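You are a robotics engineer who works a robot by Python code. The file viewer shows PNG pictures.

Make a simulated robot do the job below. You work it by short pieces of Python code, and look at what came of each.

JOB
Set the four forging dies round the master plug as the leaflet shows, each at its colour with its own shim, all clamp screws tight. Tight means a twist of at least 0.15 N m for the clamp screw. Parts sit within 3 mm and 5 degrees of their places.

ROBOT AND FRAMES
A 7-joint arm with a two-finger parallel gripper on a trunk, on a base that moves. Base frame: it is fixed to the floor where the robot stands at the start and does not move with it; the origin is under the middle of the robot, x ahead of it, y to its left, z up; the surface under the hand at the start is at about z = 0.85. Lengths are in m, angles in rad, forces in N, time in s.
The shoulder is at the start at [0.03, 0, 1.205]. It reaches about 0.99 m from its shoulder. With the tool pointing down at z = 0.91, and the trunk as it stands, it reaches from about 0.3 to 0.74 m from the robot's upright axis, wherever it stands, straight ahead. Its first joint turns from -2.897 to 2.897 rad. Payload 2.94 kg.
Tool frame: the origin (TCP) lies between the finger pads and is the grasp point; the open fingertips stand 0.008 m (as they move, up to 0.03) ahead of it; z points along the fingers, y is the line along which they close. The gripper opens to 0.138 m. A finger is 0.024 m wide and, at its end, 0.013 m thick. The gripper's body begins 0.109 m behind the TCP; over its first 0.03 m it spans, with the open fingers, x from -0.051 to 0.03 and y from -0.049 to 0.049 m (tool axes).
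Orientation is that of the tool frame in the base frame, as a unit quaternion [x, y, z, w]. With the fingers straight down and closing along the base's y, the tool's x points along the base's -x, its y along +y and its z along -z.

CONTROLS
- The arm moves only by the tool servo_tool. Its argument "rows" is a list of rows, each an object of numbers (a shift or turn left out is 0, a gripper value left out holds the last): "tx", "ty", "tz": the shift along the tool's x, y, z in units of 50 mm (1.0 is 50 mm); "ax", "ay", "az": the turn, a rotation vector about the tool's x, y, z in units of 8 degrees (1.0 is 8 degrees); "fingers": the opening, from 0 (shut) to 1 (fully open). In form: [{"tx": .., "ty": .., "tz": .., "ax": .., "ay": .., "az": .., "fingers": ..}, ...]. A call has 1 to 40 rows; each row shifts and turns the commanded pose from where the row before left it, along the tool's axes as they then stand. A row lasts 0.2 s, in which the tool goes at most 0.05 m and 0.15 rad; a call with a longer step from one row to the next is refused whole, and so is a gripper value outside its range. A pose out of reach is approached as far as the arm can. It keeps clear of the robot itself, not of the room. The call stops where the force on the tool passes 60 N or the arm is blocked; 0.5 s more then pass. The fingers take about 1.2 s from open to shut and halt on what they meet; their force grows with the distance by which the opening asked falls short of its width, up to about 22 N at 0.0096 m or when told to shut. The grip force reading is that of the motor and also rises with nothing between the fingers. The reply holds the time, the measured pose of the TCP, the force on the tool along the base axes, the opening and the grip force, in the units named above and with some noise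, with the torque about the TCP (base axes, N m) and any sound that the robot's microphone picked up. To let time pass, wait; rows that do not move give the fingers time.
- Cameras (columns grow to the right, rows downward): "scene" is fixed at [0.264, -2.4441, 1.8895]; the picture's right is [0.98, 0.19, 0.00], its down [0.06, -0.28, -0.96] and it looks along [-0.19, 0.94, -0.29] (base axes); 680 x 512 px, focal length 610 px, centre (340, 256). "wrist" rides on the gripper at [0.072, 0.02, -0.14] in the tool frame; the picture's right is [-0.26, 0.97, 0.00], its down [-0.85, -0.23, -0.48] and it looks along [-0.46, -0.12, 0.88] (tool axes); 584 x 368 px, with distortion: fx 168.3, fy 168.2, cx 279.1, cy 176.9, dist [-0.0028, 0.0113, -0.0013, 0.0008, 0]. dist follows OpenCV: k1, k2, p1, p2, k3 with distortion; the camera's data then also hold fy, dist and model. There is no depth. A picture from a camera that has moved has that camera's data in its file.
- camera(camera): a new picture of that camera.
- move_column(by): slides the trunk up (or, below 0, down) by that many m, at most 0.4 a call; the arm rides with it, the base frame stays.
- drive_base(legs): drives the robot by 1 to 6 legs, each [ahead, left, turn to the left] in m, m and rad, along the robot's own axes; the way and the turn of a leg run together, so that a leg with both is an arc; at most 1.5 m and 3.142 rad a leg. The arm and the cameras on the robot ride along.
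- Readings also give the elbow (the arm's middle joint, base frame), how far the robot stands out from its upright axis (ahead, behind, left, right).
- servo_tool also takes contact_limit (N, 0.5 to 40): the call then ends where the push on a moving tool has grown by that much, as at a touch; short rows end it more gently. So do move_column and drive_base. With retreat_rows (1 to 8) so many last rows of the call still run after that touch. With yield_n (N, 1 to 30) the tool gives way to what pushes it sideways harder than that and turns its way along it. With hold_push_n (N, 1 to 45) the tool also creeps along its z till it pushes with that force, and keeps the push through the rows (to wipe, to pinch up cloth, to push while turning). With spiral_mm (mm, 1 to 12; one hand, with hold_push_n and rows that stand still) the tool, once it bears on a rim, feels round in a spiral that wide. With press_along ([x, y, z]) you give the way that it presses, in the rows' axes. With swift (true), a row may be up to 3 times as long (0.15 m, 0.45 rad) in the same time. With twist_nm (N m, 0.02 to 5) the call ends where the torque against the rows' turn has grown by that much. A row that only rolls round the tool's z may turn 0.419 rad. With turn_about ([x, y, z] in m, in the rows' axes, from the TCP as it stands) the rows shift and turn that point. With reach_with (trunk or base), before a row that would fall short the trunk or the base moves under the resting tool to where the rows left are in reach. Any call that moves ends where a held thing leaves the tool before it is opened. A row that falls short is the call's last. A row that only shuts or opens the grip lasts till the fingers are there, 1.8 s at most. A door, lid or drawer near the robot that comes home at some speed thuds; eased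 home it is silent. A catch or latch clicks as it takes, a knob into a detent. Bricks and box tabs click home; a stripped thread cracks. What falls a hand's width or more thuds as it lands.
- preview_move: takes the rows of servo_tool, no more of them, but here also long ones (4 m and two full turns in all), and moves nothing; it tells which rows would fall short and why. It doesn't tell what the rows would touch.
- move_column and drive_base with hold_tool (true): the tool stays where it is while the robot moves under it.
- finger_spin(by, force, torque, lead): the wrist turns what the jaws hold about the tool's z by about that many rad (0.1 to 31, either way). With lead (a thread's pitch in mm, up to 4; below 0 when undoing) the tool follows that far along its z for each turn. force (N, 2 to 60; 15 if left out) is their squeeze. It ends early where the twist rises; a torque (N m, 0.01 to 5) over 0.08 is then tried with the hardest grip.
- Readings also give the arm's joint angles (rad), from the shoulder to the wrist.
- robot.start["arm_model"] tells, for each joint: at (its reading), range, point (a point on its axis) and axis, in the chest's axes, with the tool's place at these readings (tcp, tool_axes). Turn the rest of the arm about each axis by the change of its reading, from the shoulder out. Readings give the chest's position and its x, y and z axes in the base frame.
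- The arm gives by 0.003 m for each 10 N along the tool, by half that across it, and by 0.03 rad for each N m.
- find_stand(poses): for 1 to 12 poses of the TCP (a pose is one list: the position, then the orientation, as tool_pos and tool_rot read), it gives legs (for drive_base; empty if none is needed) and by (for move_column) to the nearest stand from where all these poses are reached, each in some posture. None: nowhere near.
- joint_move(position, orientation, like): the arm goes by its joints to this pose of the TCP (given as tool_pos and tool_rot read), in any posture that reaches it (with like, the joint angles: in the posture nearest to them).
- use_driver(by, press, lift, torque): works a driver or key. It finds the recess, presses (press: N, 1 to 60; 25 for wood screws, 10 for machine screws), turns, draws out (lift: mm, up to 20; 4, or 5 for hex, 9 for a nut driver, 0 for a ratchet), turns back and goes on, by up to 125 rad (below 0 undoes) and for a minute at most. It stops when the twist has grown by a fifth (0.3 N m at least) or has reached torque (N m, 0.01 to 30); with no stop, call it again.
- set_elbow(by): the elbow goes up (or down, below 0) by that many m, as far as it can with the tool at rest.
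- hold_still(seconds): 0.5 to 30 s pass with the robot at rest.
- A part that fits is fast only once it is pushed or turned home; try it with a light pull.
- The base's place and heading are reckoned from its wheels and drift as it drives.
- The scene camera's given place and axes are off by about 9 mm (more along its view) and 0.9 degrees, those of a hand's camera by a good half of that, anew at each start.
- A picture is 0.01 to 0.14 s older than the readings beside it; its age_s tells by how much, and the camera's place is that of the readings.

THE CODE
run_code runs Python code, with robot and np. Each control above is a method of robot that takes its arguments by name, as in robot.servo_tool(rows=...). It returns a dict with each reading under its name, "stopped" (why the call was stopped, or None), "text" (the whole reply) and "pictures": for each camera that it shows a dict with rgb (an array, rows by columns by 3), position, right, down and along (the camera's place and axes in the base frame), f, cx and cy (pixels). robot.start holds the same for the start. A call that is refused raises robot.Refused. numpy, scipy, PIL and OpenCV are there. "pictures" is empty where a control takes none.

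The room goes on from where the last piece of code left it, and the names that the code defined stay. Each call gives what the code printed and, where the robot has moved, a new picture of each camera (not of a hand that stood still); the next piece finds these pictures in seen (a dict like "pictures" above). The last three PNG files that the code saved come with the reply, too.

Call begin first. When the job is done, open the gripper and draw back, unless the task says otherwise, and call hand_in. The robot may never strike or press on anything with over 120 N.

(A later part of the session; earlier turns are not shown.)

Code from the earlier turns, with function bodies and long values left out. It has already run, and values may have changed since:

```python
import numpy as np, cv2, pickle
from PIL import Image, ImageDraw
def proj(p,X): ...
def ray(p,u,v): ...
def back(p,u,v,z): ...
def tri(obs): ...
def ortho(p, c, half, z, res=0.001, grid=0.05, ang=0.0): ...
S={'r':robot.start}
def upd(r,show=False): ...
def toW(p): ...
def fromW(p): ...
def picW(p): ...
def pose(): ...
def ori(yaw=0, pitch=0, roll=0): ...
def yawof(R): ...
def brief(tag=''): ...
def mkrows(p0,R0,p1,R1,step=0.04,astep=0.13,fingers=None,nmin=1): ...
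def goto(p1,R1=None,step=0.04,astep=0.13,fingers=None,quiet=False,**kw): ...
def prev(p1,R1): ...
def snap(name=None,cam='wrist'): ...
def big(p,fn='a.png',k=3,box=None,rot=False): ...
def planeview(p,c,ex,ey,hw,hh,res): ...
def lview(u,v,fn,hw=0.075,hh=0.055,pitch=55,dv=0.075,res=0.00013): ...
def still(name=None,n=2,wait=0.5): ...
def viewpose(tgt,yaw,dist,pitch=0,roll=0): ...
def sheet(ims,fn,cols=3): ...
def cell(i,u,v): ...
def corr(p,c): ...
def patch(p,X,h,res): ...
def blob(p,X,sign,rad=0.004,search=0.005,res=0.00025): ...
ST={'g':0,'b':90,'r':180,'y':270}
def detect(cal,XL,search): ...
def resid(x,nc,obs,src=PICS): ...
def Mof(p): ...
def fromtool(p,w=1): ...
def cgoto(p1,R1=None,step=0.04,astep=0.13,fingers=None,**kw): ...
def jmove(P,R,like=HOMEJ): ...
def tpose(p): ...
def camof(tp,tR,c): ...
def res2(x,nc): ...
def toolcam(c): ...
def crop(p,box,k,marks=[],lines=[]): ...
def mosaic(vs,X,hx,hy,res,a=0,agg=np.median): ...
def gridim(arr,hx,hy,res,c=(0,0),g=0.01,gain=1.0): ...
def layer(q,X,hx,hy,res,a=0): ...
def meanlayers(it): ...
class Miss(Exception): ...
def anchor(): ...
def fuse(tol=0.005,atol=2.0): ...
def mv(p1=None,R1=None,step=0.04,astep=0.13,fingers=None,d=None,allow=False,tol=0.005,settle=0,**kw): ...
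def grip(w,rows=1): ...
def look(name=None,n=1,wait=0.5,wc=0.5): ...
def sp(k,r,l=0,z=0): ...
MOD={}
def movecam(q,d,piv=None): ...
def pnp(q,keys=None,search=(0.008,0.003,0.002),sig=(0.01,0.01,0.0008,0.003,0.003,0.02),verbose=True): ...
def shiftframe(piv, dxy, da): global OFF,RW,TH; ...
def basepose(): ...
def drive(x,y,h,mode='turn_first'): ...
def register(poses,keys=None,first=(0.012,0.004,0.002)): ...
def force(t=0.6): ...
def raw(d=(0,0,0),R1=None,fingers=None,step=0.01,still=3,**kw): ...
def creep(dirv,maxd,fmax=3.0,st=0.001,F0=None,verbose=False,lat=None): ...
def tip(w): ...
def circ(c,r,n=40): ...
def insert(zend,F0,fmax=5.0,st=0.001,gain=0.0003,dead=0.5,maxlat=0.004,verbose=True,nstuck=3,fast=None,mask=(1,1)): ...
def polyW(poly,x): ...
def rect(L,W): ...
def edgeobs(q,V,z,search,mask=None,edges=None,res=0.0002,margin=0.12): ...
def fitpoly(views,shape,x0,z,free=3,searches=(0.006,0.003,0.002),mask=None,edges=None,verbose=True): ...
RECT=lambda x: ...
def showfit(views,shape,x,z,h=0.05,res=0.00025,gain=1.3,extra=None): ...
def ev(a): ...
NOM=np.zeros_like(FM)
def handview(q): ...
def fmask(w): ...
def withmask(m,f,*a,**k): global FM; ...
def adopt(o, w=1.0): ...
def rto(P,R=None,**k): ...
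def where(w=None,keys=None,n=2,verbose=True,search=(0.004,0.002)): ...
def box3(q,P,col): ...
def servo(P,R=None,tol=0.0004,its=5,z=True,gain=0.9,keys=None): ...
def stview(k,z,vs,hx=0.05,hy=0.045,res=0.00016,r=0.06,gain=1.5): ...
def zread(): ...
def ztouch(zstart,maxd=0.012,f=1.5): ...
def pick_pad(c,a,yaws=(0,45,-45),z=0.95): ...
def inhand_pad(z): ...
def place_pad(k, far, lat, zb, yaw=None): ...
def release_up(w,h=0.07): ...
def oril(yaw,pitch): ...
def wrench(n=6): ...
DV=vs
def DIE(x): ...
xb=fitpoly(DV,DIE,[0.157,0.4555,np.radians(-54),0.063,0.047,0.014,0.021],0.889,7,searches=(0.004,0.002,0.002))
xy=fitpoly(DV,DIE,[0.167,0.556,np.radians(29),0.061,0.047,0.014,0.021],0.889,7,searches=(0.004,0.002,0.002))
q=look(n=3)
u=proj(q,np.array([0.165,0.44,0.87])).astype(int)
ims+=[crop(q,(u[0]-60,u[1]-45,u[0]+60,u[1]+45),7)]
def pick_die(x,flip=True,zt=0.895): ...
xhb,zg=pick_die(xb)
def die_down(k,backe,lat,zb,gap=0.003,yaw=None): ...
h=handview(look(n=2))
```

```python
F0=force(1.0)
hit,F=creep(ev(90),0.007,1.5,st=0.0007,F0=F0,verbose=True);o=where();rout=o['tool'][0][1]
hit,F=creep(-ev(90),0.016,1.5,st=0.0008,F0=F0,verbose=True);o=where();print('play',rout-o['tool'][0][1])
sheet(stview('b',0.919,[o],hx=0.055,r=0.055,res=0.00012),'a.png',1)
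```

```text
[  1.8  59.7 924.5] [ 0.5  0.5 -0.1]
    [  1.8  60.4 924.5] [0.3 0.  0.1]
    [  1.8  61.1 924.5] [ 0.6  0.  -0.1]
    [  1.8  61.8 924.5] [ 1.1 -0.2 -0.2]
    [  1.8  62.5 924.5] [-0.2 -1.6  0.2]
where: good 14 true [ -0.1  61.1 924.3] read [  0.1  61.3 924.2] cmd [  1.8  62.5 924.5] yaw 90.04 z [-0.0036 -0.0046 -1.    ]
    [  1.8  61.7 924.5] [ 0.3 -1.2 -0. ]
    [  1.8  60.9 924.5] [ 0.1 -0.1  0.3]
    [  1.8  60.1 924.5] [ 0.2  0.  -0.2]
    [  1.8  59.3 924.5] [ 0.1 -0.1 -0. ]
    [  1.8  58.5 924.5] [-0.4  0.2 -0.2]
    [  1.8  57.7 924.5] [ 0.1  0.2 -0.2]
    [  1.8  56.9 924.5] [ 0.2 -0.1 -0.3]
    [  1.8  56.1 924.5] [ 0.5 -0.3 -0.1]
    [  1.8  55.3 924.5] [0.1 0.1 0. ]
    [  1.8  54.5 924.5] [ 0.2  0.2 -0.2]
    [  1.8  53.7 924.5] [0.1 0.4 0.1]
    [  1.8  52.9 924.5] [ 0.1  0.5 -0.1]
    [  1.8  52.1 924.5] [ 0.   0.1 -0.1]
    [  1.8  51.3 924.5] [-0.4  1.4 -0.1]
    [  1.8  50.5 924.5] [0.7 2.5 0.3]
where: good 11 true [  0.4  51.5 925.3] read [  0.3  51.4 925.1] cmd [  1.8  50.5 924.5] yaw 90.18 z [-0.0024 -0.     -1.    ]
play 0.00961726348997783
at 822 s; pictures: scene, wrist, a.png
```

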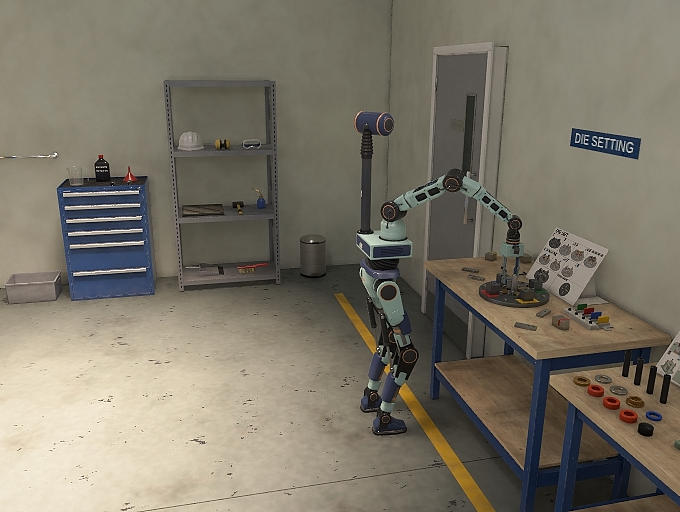

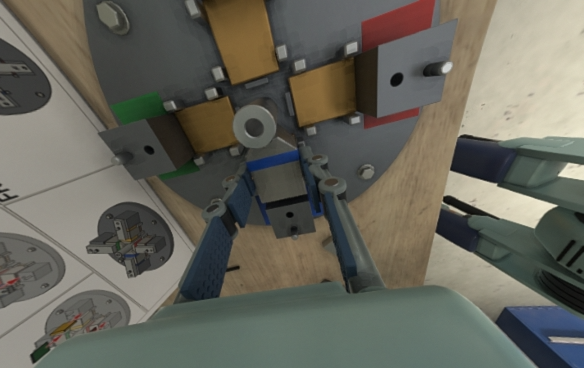

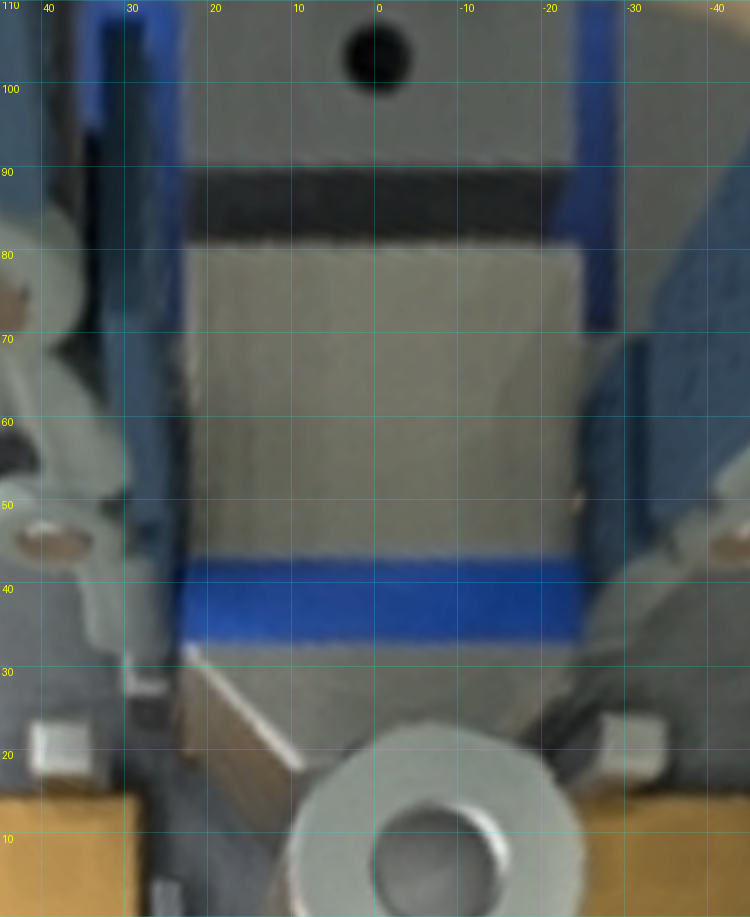

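```python
def die_set(k,F0):
    e=ev(ST[k]);F=raw(e*0.0009)-F0;print(F)
    for i in range(14):
        F=raw([0,0,-0.001],still=4)-F0
        if F[2]>9.5:break
    print('set',F);o=where()
    assert F[2]>9.5
    grip(0.062,2);print(force());anchor();mv(d=[0,0,0.07],step=0.015);mv(d=[0,0,0.0],fingers=1,settle=4)
    return o
die_set('b',F0)
vs=[where()];mv(sp('b',0.09,0,1.0),ori(0));vs.append(where());sheet(stview('b',0.9165,vs,hx=0.055,r=0.055,res=0.00014),'a.png',2)
```

```text
[0.7081 2.8088 0.83  ]
set [ 1.0086 -0.1154 11.38  ]
where: good 11 true [ -0.2  51.5 923.7] read [  0.4  51.3 924. ] cmd [  1.8  51.4 918.5] yaw 90.12 z [-0.0013  0.0008 -1.    ]
[ 0.3217  0.2565 -0.25  ]
where: good 17 true [  0.4  52.4 988.8] read [ -0.2  52.  988.6] cmd [  0.4  51.7 990.9] yaw 90.12 z [-0.0023  0.0012 -1.    ]
where: good 19 true [  0.3  90.4 997.6] read [  0.7  90.2 997.7] cmd [  0.2  90.4 999.4] yaw 0.04 z [-0.0012 -0.0036 -1.    ]
at 840 s; pictures: scene, wrist, a.png
```

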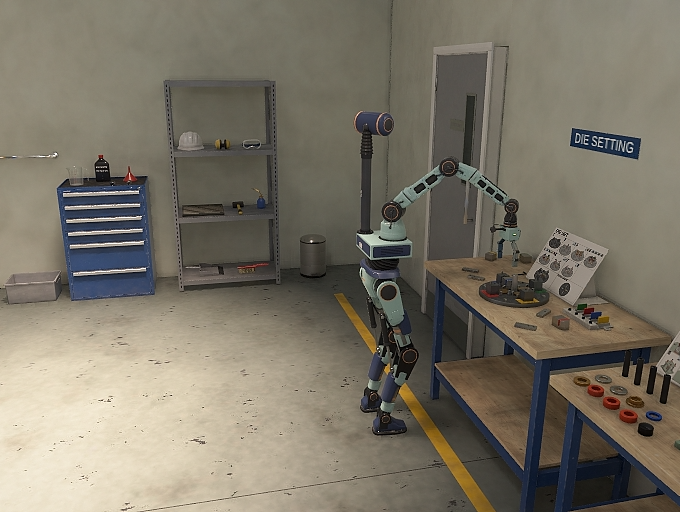

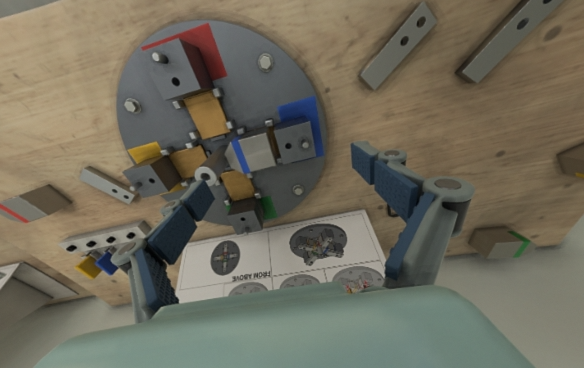

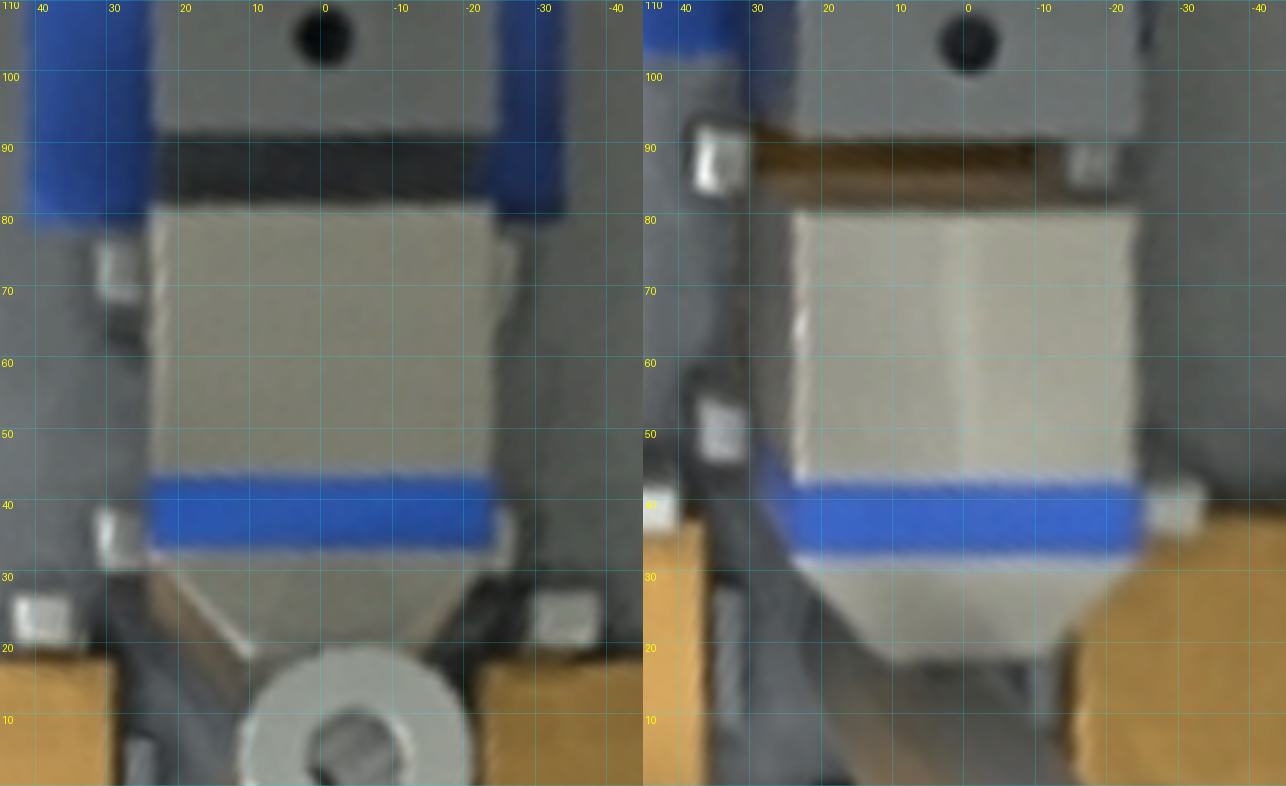

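```python
mv([0.05,0.25,1.04],ori(-30));mv([0.15,0.53,1.0],ori(-100));print(S['r']['joint angles'])
prev([0.167,0.557,0.96],ori(-150.6))
mv([0.167,0.557,0.97],ori(-125));q1=look(n=2);print(S['r']['joint angles'])
mv([0.167,0.557,0.96],ori(-150.6));q2=look(n=2);print(S['r']['joint angles'])
xy2=fitpoly([q1,q2]+DV[3:5],DIE,xy,0.889,7,searches=(0.003,0.002))
xhy,zg=pick_die(xy2)
```

```text
[-0.354, 0.981, -0.33, 1.038, 0.297, 1.164, 1.798]
every row is in reach
[-0.398, 1.105, -0.4, 0.901, 0.38, 1.194, 2.251]
[-0.426, 1.136, -0.471, 0.892, 0.456, 1.196, 2.669]
fit [168.5 557.8] ang 29.1 [60.5 47.2 13.3 22. ] n [ 8  8 20 20 20  8] med 0.29
 t=854 pos [0.1672 0.5572 0.8951] z [ 0.004 -0.004 -1.   ] yaw=-151.0 F [-0.9  0.3 -0.9] M [-0.05  0.05  0.  ] op 0.0479 gf 22.0 stop None
[-0.2824  0.035   0.17  ] [0.1671 0.5567 0.8948]
load [-0.4824 -0.0358 -8.72  ] [0.1663 0.5568 0.9064]
fit [-2.  -0.2] ang 180.3 [60.4 46.6 14.2 22.1] n [2 2 5 5 5 2] med 0.08
fit [-2.1 -0.4] ang 179.7 [60.2 46.2 14.  22.1] n [2 2 5 5 5 2] med 0.12
at 860 s; pictures: scene, wrist, a.png
```

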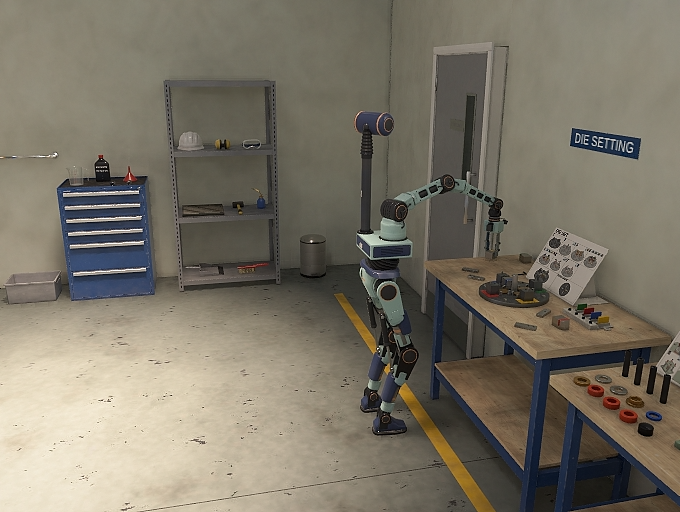

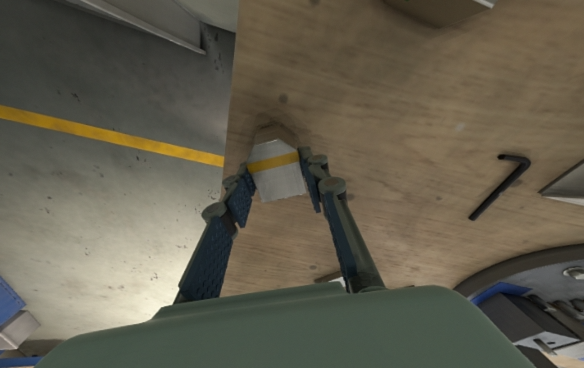

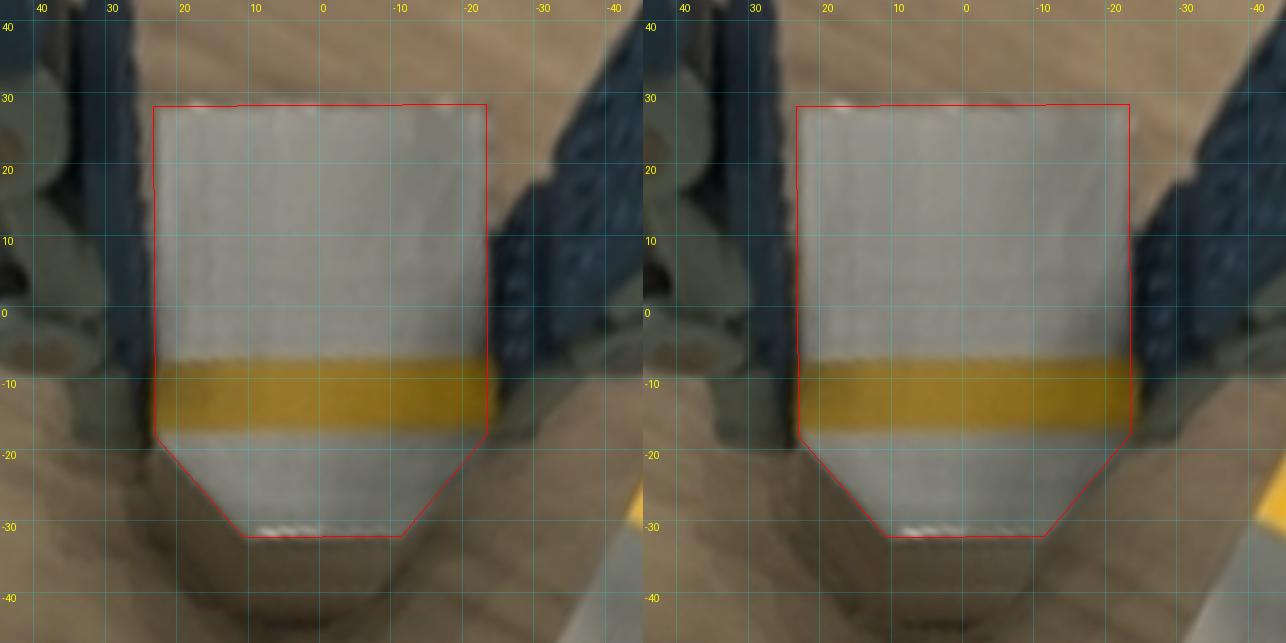

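```python
def die_in(k,F0,maxd=0.012):
    F0=force(1.0);hit,F=creep(-ev(ST[k]),maxd,1.2,st=0.0008,F0=F0);print('nose',hit,F);o=where();assert hit
    return F0
mv(d=[0,0,0.03],step=0.01);mv([0.13,0.52,1.0],ori(-140),step=0.015,astep=0.08);mv([0.03,0.25,1.035],ori(-110),step=0.02,astep=0.08)
mv([-0.02,0.0,1.035],ori(-95),step=0.02,astep=0.08)
o,F0=die_down('y',0.0284,-0.0002,0.0465,gap=0.006)
F0=die_in('y',F0)
```

```text
where: good 12 true [  0.6 -56.5 972.5] read [  0.5 -56.3 972.4] cmd [  0.3 -56.2 973.4] yaw -90.03 z [-0.0018  0.0077 -1.    ]
where: good 13 true [  0.7 -56.5 972.4] read [  0.5 -56.3 972.4] cmd [ -0.1 -55.8 974.3] yaw -90.02 z [-0.0024  0.0077 -1.    ]
where: good 12 true [  0.  -55.9 973.6] read [  0.7 -55.5 973.4] cmd [ -0.5 -55.4 975.3] yaw -90.02 z [-0.0025  0.0084 -1.    ]
where: good 13 true [ -0.2 -56.8 941.6] read [  0.1 -56.2 941.4] cmd [ -0.5 -55.4 942.3] yaw -89.96 z [ 0.0005  0.0041 -1.    ]
where: good 10 true [  0.6 -56.1 939. ] read [  0.7 -55.4 939.2] cmd [ -0.1 -54.8 940.4] yaw -89.93 z [ 0.0016  0.0022 -1.    ]
[-0.2773 -0.0007 -0.44  ]
    [ -0.1 -54.8 939.4] [-0.3  0.  -0.3]
    [ -0.1 -54.8 937.4] [-0.5  0.2 -0.5]
    [ -0.3 -54.8 935.4] [-0.3  0.1 -0.4]
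    [ -0.3 -54.8 933.4] [-0.3 -0.  -0. ]
    [ -0.3 -54.8 931.4] [-0.2  0.1 -0.2]
    [ -0.3 -54.8 929.4] [-0.2  0.1 -0.4]
    [ -0.3 -54.8 927.4] [ 0.  -0.3 -0.2]
    [ -0.3 -54.8 925.5] [-0.1 -0.1 -0.6]
('end', array([-0.0748, -0.064 , -0.56  ]))
where: good 10 true [  0.3 -54.6 923.8] read [ -0.1 -54.5 924. ] cmd [ -0.3 -54.8 925.5] yaw -90.00 z [ 0.0006  0.0028 -1.    ]
nose True [-0.7788 -1.6561  0.14  ]
where: good 9 true [  0.4 -50.3 924. ] read [  0.9 -51.  924.5] cmd [ -0.3 -49.2 925.5] yaw -90.04 z [ 0.0004  0.0009 -1.    ]
at 903 s; pictures: scene, wrist
```

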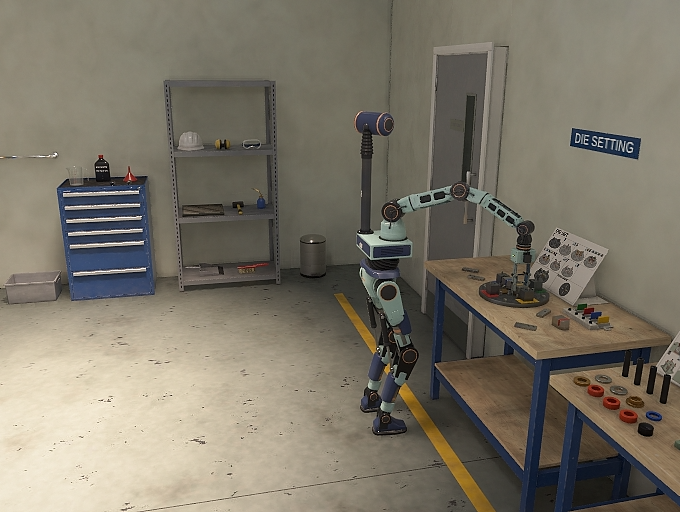

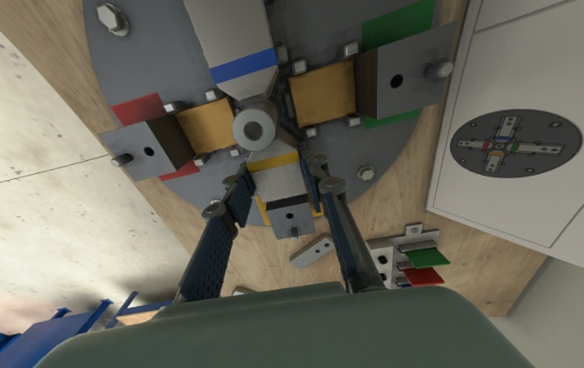

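```python
die_set('y',F0)
vs=[where()];mv(sp('y',0.06,0,1.01),ori(-30));vs.append(where());sheet(stview('y',0.9175,vs,hx=0.055,r=0.055,res=0.00016),'a.png',2)
mv([0.0,0.2,1.06],ori(0));mv([0.12,0.45,1.03],ori(0,15))
r=upd(robot.move_column(by=-0.05,hold_tool=True));anchor()
GV=[]
for P,R in [([0.29,0.48,0.99],oril(0,28)),([0.30,0.42,0.96],oril(15,30)),([0.30,0.55,0.96],oril(-15,30))]:
    mv(P,R);GV.append(look(n=2))
xg=fitpoly(GV,DIE,[0.33,0.485,np.radians(88),0.066,0.047,0.0135,0.021],0.889,7,searches=(0.008,0.004,0.002))
sheet(showfit(GV,DIE,xg,0.889,gain=1.8,h=0.055),'b.png')
```

```text
[0.0848 0.2476 0.42  ]
set [-0.0779  0.58   11.2   ]
where: good 9 true [  0.5 -50.3 923. ] read [  0.2 -50.4 924. ] cmd [ -0.3 -50.1 919.5] yaw -90.03 z [ 0.0023  0.0004 -1.    ]
[ 0.0385  0.3362 -0.19  ]
where: good 15 true [  0.6 -49.8 988.1] read [  0.1 -49.2 988.5] cmd [  0.3 -49.5 990. ] yaw -90.02 z [-0.0036  0.003  -1.    ]
where: good 15 true [  -0.6  -59.8 1008.2] read [  -0.9  -60.  1008.1] cmd [  -0.2  -60.3 1009.6] yaw -29.92 z [-0.0003 -0.004  -1.    ]
fit [336.3 481.2] ang 85.3 [66.1 45.1 14.7 31.4] n [ 5  6 18  8  9  4] med 0.20
at 931 s; pictures: scene, wrist, a.png, b.png
```

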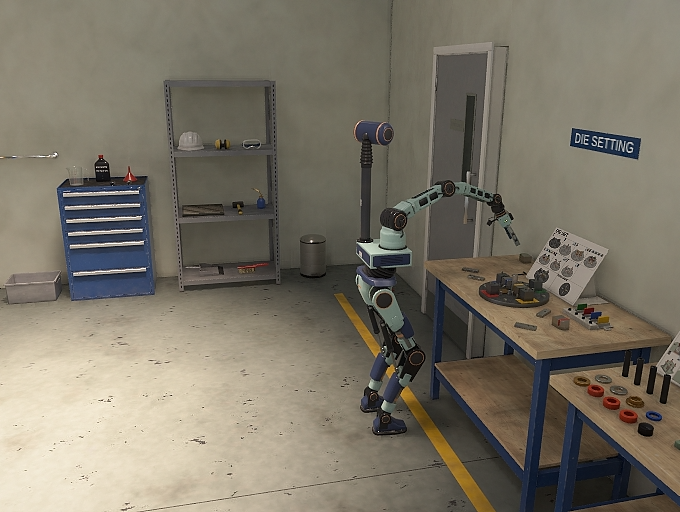

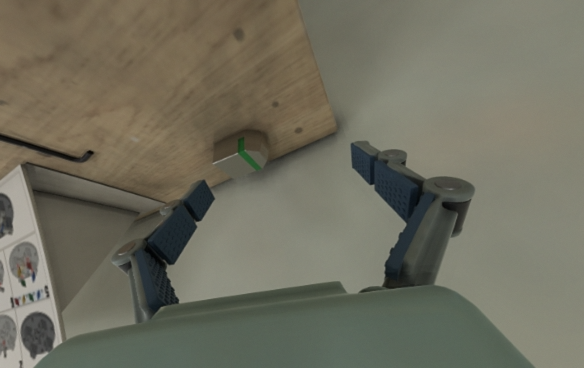

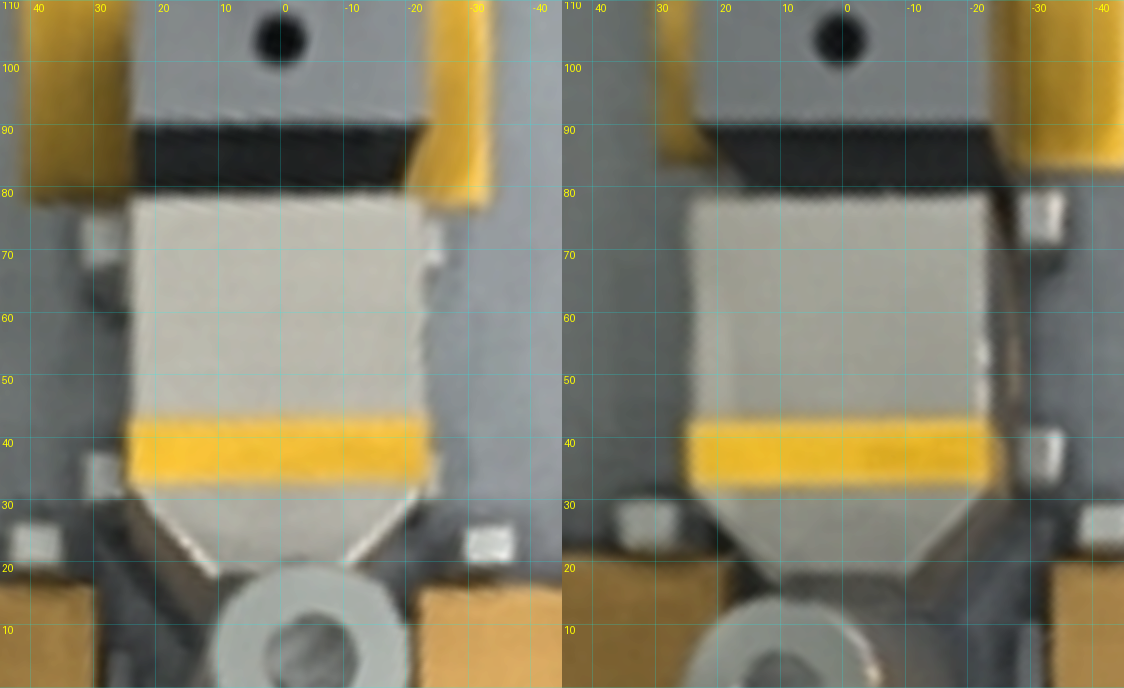

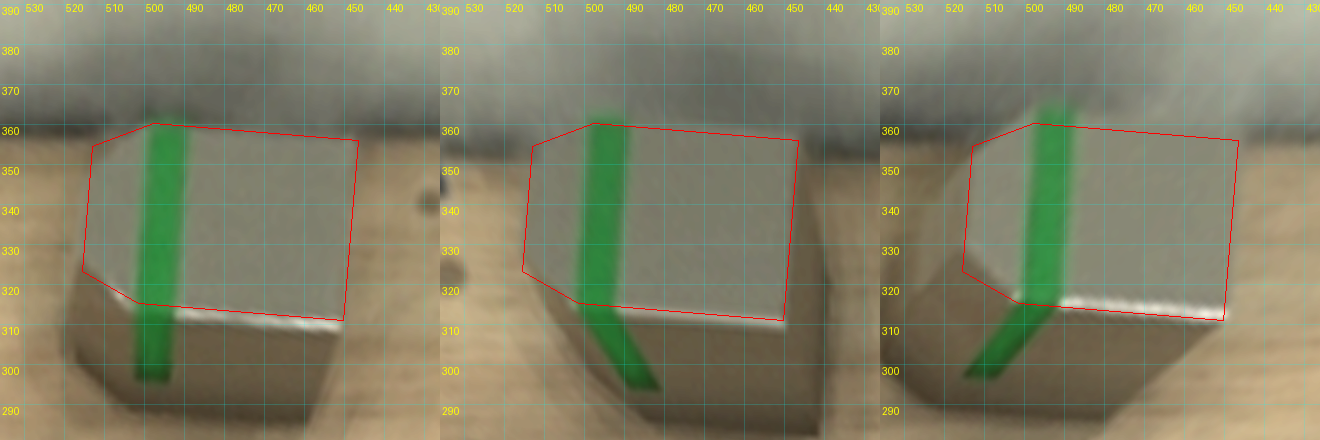

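```python
R=oril(-4.7,28);ax=R.apply([0,0,1]);P=np.array([0.3355,0.4835,0])-0.0081*ev(-4.7)+[0,0,0.884]
mv(P-0.09*ax,R,fingers=0.092/0.1384,settle=3);prev(P,R)
mv(P-0.03*ax,step=0.015);mv(P,step=0.008,settle=2);F0=force();q=look();brief()
grip(0.076);grip(0.0,3);brief();print(force()-F0);q1=look()
sheet([crop(q,(180,90,400,240),4),crop(q1,(180,90,400,240),4)],'a.png',2)
```

```text
every row is in reach
 t=936 pos [0.3283 0.4839 0.8857] z [ 0.468 -0.04  -0.883] yaw=-4.8 F [-0.2 -0.1 -0.4] M [-0.   -0.03 -0.02] op 0.0913 gf 0.1 stop None
 t=938 pos [0.3278 0.4839 0.8858] z [ 0.469 -0.036 -0.883] yaw=-4.7 F [-1.2  0.7  0.8] M [-0.07  0.14 -0.12] op 0.0717 gf 21.8 stop None
[-0.123   1.3217  0.41  ]
at 939 s; pictures: scene, wrist, a.png
```

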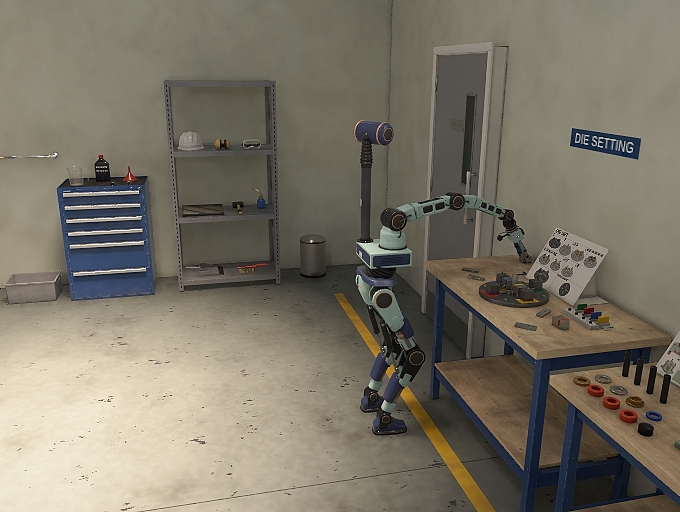

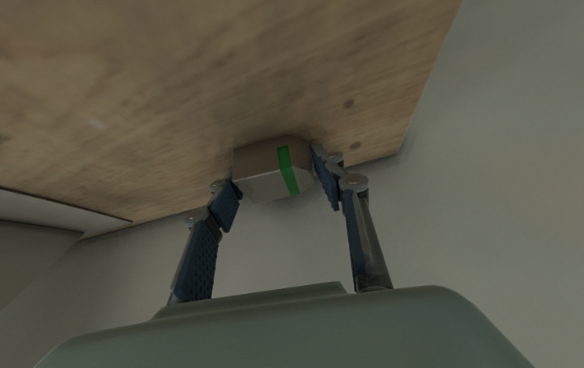

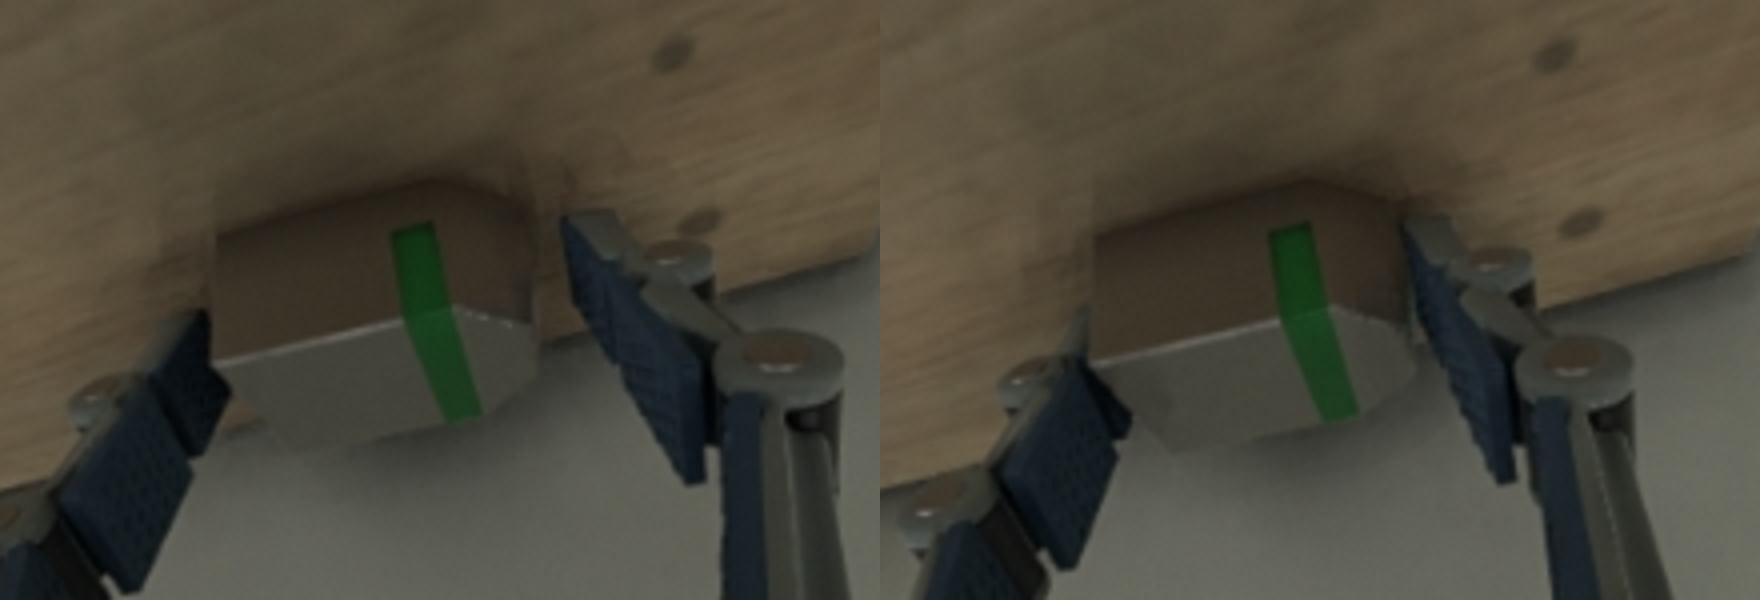

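```python
raw([0,0,0.004],step=0.002);raw([0,0,0.006],step=0.002);F=force(1.0)-F0;print(F);brief();anchor()
assert F[2]<-8
mv([0.15,0.48,0.894],step=0.012,settle=2);F1=force(1.0);print(F1,S['r']['joint angles'],zread());brief()
for i in range(18):
    F=raw([0,0,-0.001],still=3)-F1
    if F[2]>9.5:break
print(F,zread());assert F[2]>9.5
grip(0.092,2);anchor();mv(d=-0.03*ax,step=0.01);mv([0.12,0.48,0.98]);mv([0.14,0.48,0.98],ori(-40),fingers=1)
r=upd(robot.move_column(by=0.05,hold_tool=True));anchor()
GV=[]
for y in(-40,-95,-130):
    mv([0.155,0.48,0.96],ori(y));GV.append(look(n=2))
xg=fitpoly(GV,DIE,[0.158,0.477,np.radians(85),0.066,0.047,0.0135,0.021],0.889,3,searches=(0.008,0.004,0.002))
sheet(showfit(GV,DIE,xg,0.889,gain=1.5,h=0.055),'b.png')
```

```text
[-0.1375 -0.5438 -9.1   ]
 t=944 pos [0.3286 0.4842 0.8961] z [ 0.47  -0.038 -0.882] yaw=-4.7 F [ -0.6  -0.3 -10.8] M [0.03 0.06 0.02] op 0.0717 gf 21.8 stop None
[ 0.1148  0.0782 -9.38  ] [-0.298, 0.777, -0.175, 1.724, -0.073, 0.175, 0.358] [0.1502 0.4782 0.8948]
 t=949 pos [0.1498 0.4782 0.895 ] z [ 0.47  -0.038 -0.882] yaw=-4.7 F [  0.4   0.1 -10. ] M [ 0.04  0.05 -0.03] op 0.0717 gf 22.0 stop None
[ 0.322  -0.7186 11.8   ] [0.1497 0.4792 0.8852]
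fit [155.9 476.3] ang 85.0 [66.  47.  13.5 21. ] n [ 6  6 18 15 18  6] med 0.28
at 974 s; pictures: scene, wrist, b.png
```

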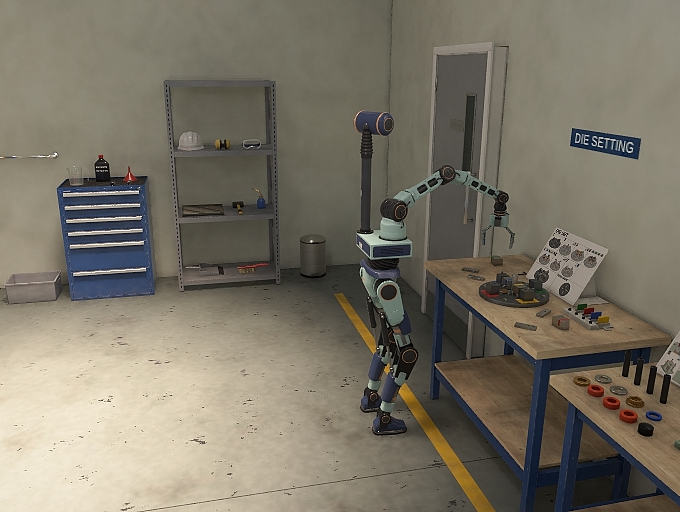

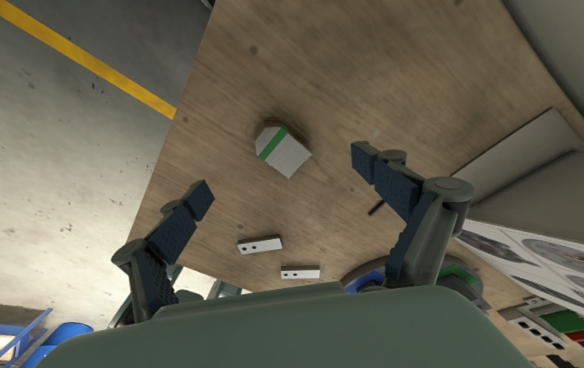

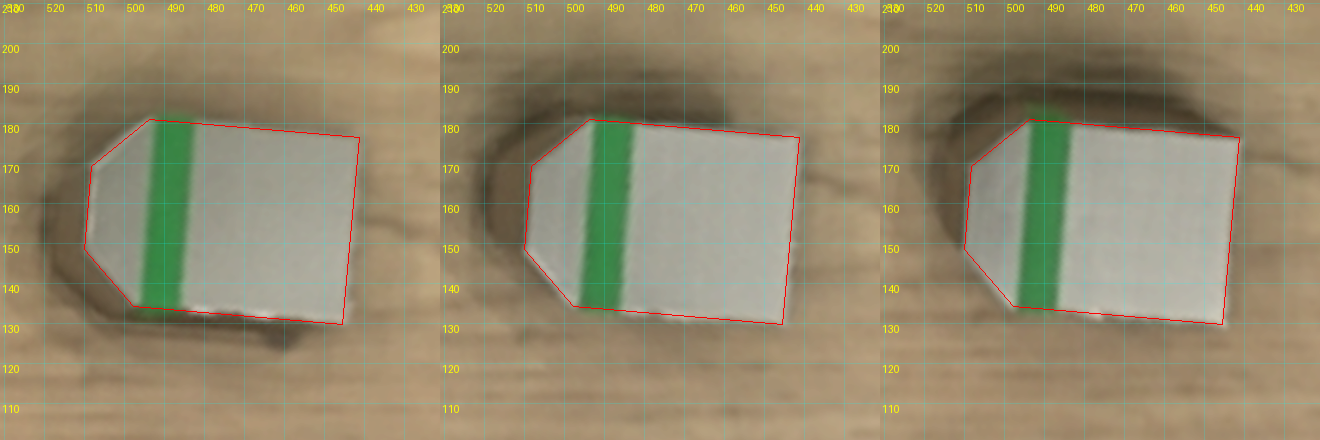

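```python
xhg,zg=pick_die(xg)
```

```text
t=981 pos [0.1551 0.4746 0.8937] z [ 0.002 -0.003 -1.   ] yaw=-95.1 F [ 0.5 -0.3 -0.1] M [ 0.05 -0.11  0.07] op 0.048 gf 21.5 stop None
[0.1682 0.0971 0.55  ] [0.1556 0.474  0.8946]
load [ 0.1515  0.2712 -9.08  ] [0.1547 0.4738 0.9067]
fit [-1.9 -0.6] ang 180.2 [65.8 46.2 13.5 22.8] n [2 2 6 5 6 2] med 0.10
fit [-2.  -0.6] ang 180.0 [65.7 46.2 13.5 22.8] n [2 2 6 5 6 2] med 0.06
at 987 s; pictures: scene, wrist, a.png
```

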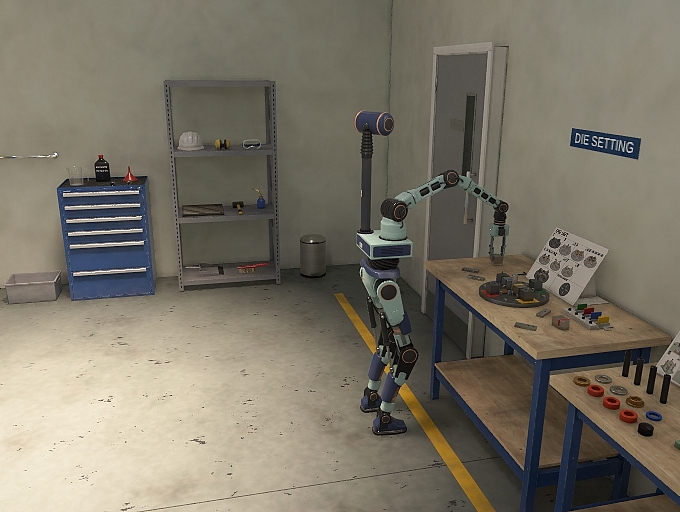

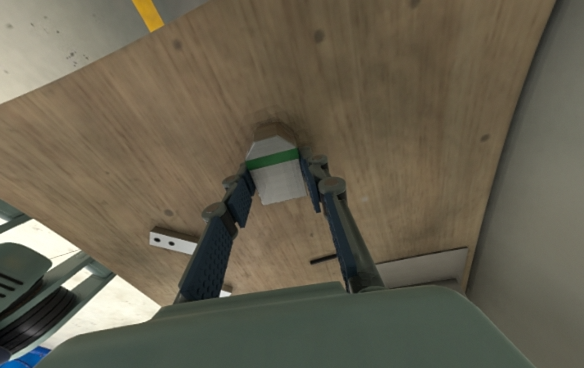

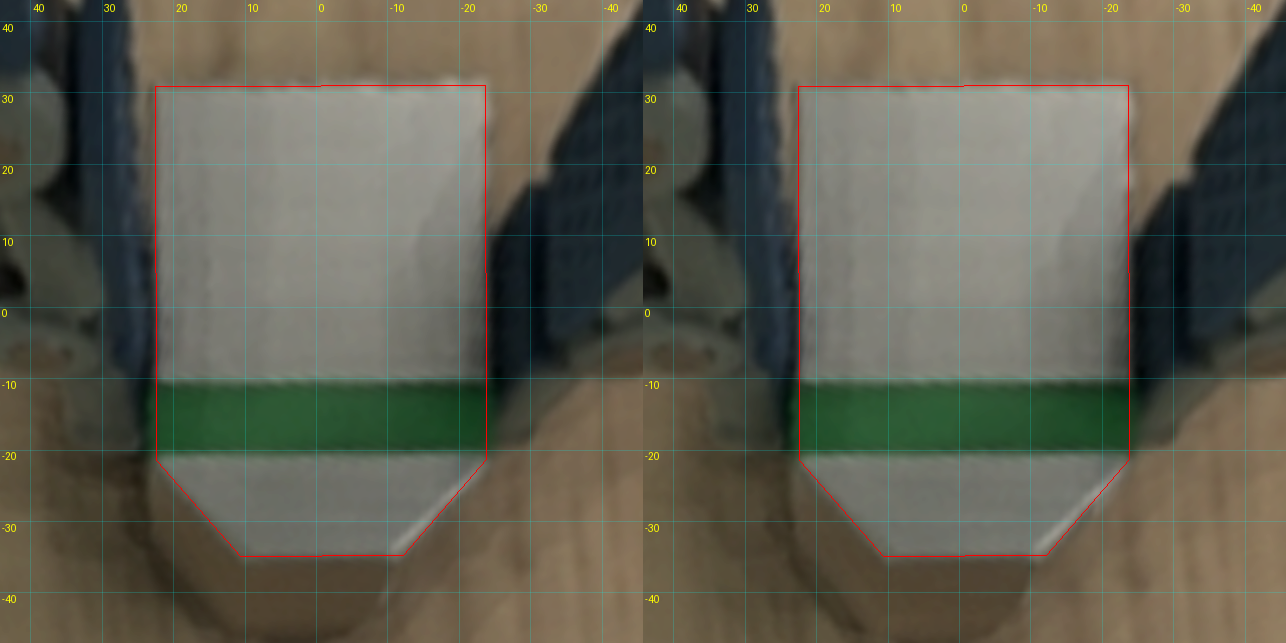

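```python
def die_down(k,backe,lat,zb,gap=0.003,yaw=None):
    yaw=ST[k] if yaw is None else yaw
    r=0.0905-backe-gap
    mv(sp(k,r,-lat,1.03),ori(yaw),step=0.02,astep=0.08);mv(sp(k,r,-lat,0.963+zb),step=0.015,settle=2)
    servo(sp(k,r,-lat,0.963+zb),ori(yaw),tol=0.0008,its=3);F0=force(1.0)
    for dz in(-0.008,-0.004,-0.024):
        F=raw([0,0,dz],step=0.004)-F0
        if np.linalg.norm(F)>1.5:raise Miss('touch %s'%F)
    servo(sp(k,r,-lat,0.927+zb),ori(yaw),tol=0.0007,its=3);F0=force(1.0)
    for dz in(-0.007,-0.004,-0.01,-0.012):
        F=raw([0,0,dz],step=0.004)-F0
        if np.linalg.norm(F)>1.5:raise Miss('touch %s'%F)
    servo(sp(k,r,-lat,0.893+zb),ori(yaw));print(force()-F0)
    res=insert(0.881+zb,F0,fmax=3.0,fast=0.002,verbose=False);print(res);assert res[0]=='end';return where(),F0
mv(d=[0,0,0.03],step=0.01);mv([0.13,0.46,1.0],ori(-80),step=0.015,astep=0.08);mv([0.05,0.25,1.035],ori(-30),step=0.02,astep=0.08)
o,F0=die_down('g',0.0317,-0.0005,0.046,gap=0.0027)
F0=die_in('g',F0,0.007)
```

```text
where: good 10 true [  57.     0.2 1008.9] read [  56.8   -0.6 1009.3] cmd [  56.3    0.4 1009.1] yaw 0.12 z [-0.0015  0.0017 -1.    ]
where: good 10 true [  55.8    0.4 1008.3] read [  55.6   -0.8 1008.3] cmd [  55.5    0.6 1009.1] yaw 0.16 z [-0.0025  0.0012 -1.    ]
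where: good 9 true [ 55.7   0.4 971.8] read [ 55.3  -0.9 972.1] cmd [ 55.5   0.6 973.1] yaw 0.05 z [-0.0056  0.0031 -1.    ]
where: good 10 true [ 55.9   0.1 972.4] read [ 56.3  -0.3 973.8] cmd [ 55.9   0.7 974.2] yaw 0.08 z [-0.0018  0.0015 -1.    ]
where: good 5 true [ 56.3   0.1 940. ] read [ 55.4   0.8 940.4] cmd [ 55.9   0.7 941.2] yaw -0.04 z [-0.0018  0.0041 -1.    ]
where: good 5 true [ 56.1   1.  939.5] read [ 55.4   0.1 939.4] cmd [ 55.8   1.  940.3] yaw -0.09 z [-0.0016  0.0032 -1.    ]
where: good 5 true [ 55.3   0.1 939.7] read [ 55.4   0.4 939.6] cmd [ 55.8   0.5 940.3] yaw -0.05 z [-0.0003  0.0024 -1.    ]
where: good 5 true [ 56.1   0.8 939.8] read [ 56.1   0.1 939.6] cmd [ 56.5   0.8 940.3] yaw -0.07 z [-0.0014  0.0024 -1.    ]
[ 0.3783 -0.1361  0.04  ]
('end', array([-0.2695,  0.0621, -0.1   ]))
where: good 5 true [ 56.4   0.5 925.5] read [ 56.1   0.4 926. ] cmd [ 56.5   0.8 927. ] yaw 0.08 z [ 0.0013  0.0048 -1.    ]
nose True [ 2.5095 -0.0114 -0.45  ]
where: good 5 true [ 53.3   0.6 926.4] read [ 53.1   0.  926.9] cmd [ 52.5   0.8 927. ] yaw 0.06 z [ 0.0032  0.0037 -1.    ]
at 1034 s; pictures: scene, wrist
```

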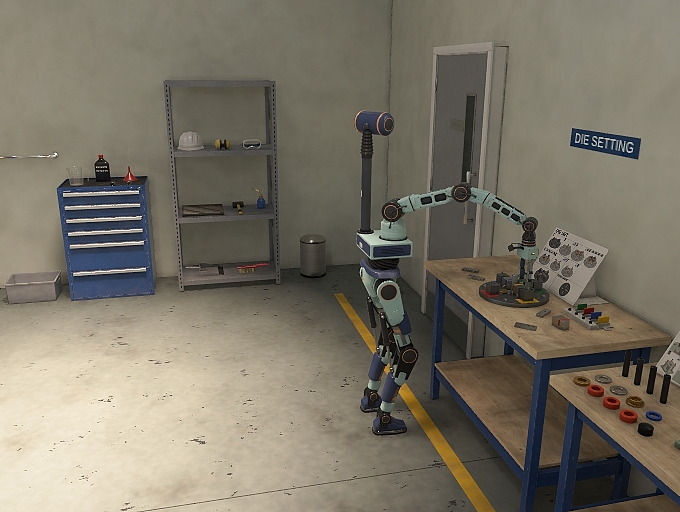

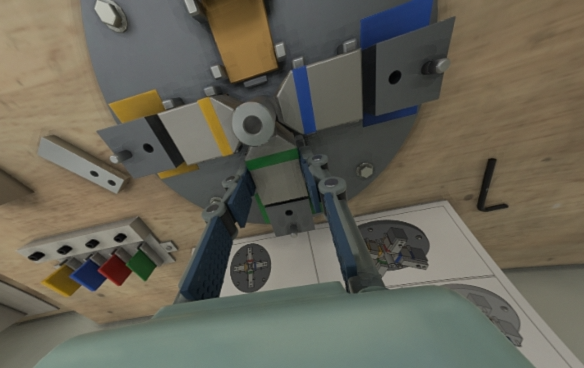

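```python
die_set('g',F0)
vs=[where()];mv(sp('g',0.08,0,1.01),ori(-80));vs.append(where());sheet(stview('g',0.9175,vs,hx=0.055,r=0.055,res=0.00016),'a.png',2)
mv([-0.04,0.05,1.06],ori(0));mv([-0.06,0.40,1.08],ori(0))
drive(-0.56,0.40,0);drive(-0.56,-0.22,0);drive(-0.517,-0.22,0)
KEYS=[k for k in MOD if k.endswith('hole') or k.endswith('dowel') or k.startswith('bolt') or 'p1' in k or k.startswith('rp0')]
register([([0.01,0,1.04],ori(0)),([0.02,0.02,1.02],ori(20)),([0.0,-0.02,1.02],ori(-20))],keys=KEYS,first=(0.015,0.005,0.002))
```

```text
[ 1.5809  0.1323 -0.45  ]
set [ 2.0565 -0.4269 11.83  ]
where: good 4 true [ 53.3   0.8 922.9] read [ 53.6   0.5 923.9] cmd [ 53.4   0.8 919. ] yaw 0.08 z [ 0.0038  0.0006 -1.    ]
[ 0.303  -0.1777  0.1   ]
where: good 12 true [ 53.2   1.9 988.1] read [ 54.2   1.5 988.5] cmd [ 53.7   1.5 990. ] yaw 0.09 z [ 0.0016  0.0025 -1.    ]
where: good 15 true [  79.6   -0.2 1008.1] read [  79.8    0.  1008.1] cmd [  79.8    0.1 1009.8] yaw -80.10 z [-0.0016 -0.0036 -1.    ]
base [-0.5623  0.4015  0.002 ] None [0.506, 0.283, 0.286, 0.283]
base [-0.5581 -0.2331 -0.    ] None [0.507, 0.283, 0.286, 0.283]
base [-0.5157 -0.2164  0.003 ] None [0.507, 0.283, 0.287, 0.283]
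pnp n=20 good=18 med=0.21 d mm [ 3.1 10.7 -0.8] deg [ 0.05 -0.18 -0.04]
pnp n=16 good=15 med=0.24 d mm [-0.7 -0.9 -1.1] deg [-0.11  0.02 -0.19]
pnp n=17 good=15 med=0.26 d mm [ 0.5 -0.4  0.1] deg [ 0.1  -0.08  0.14]
base [-0.5126 -0.2053  0.0014]
at 1073 s; pictures: scene, wrist, a.png
```

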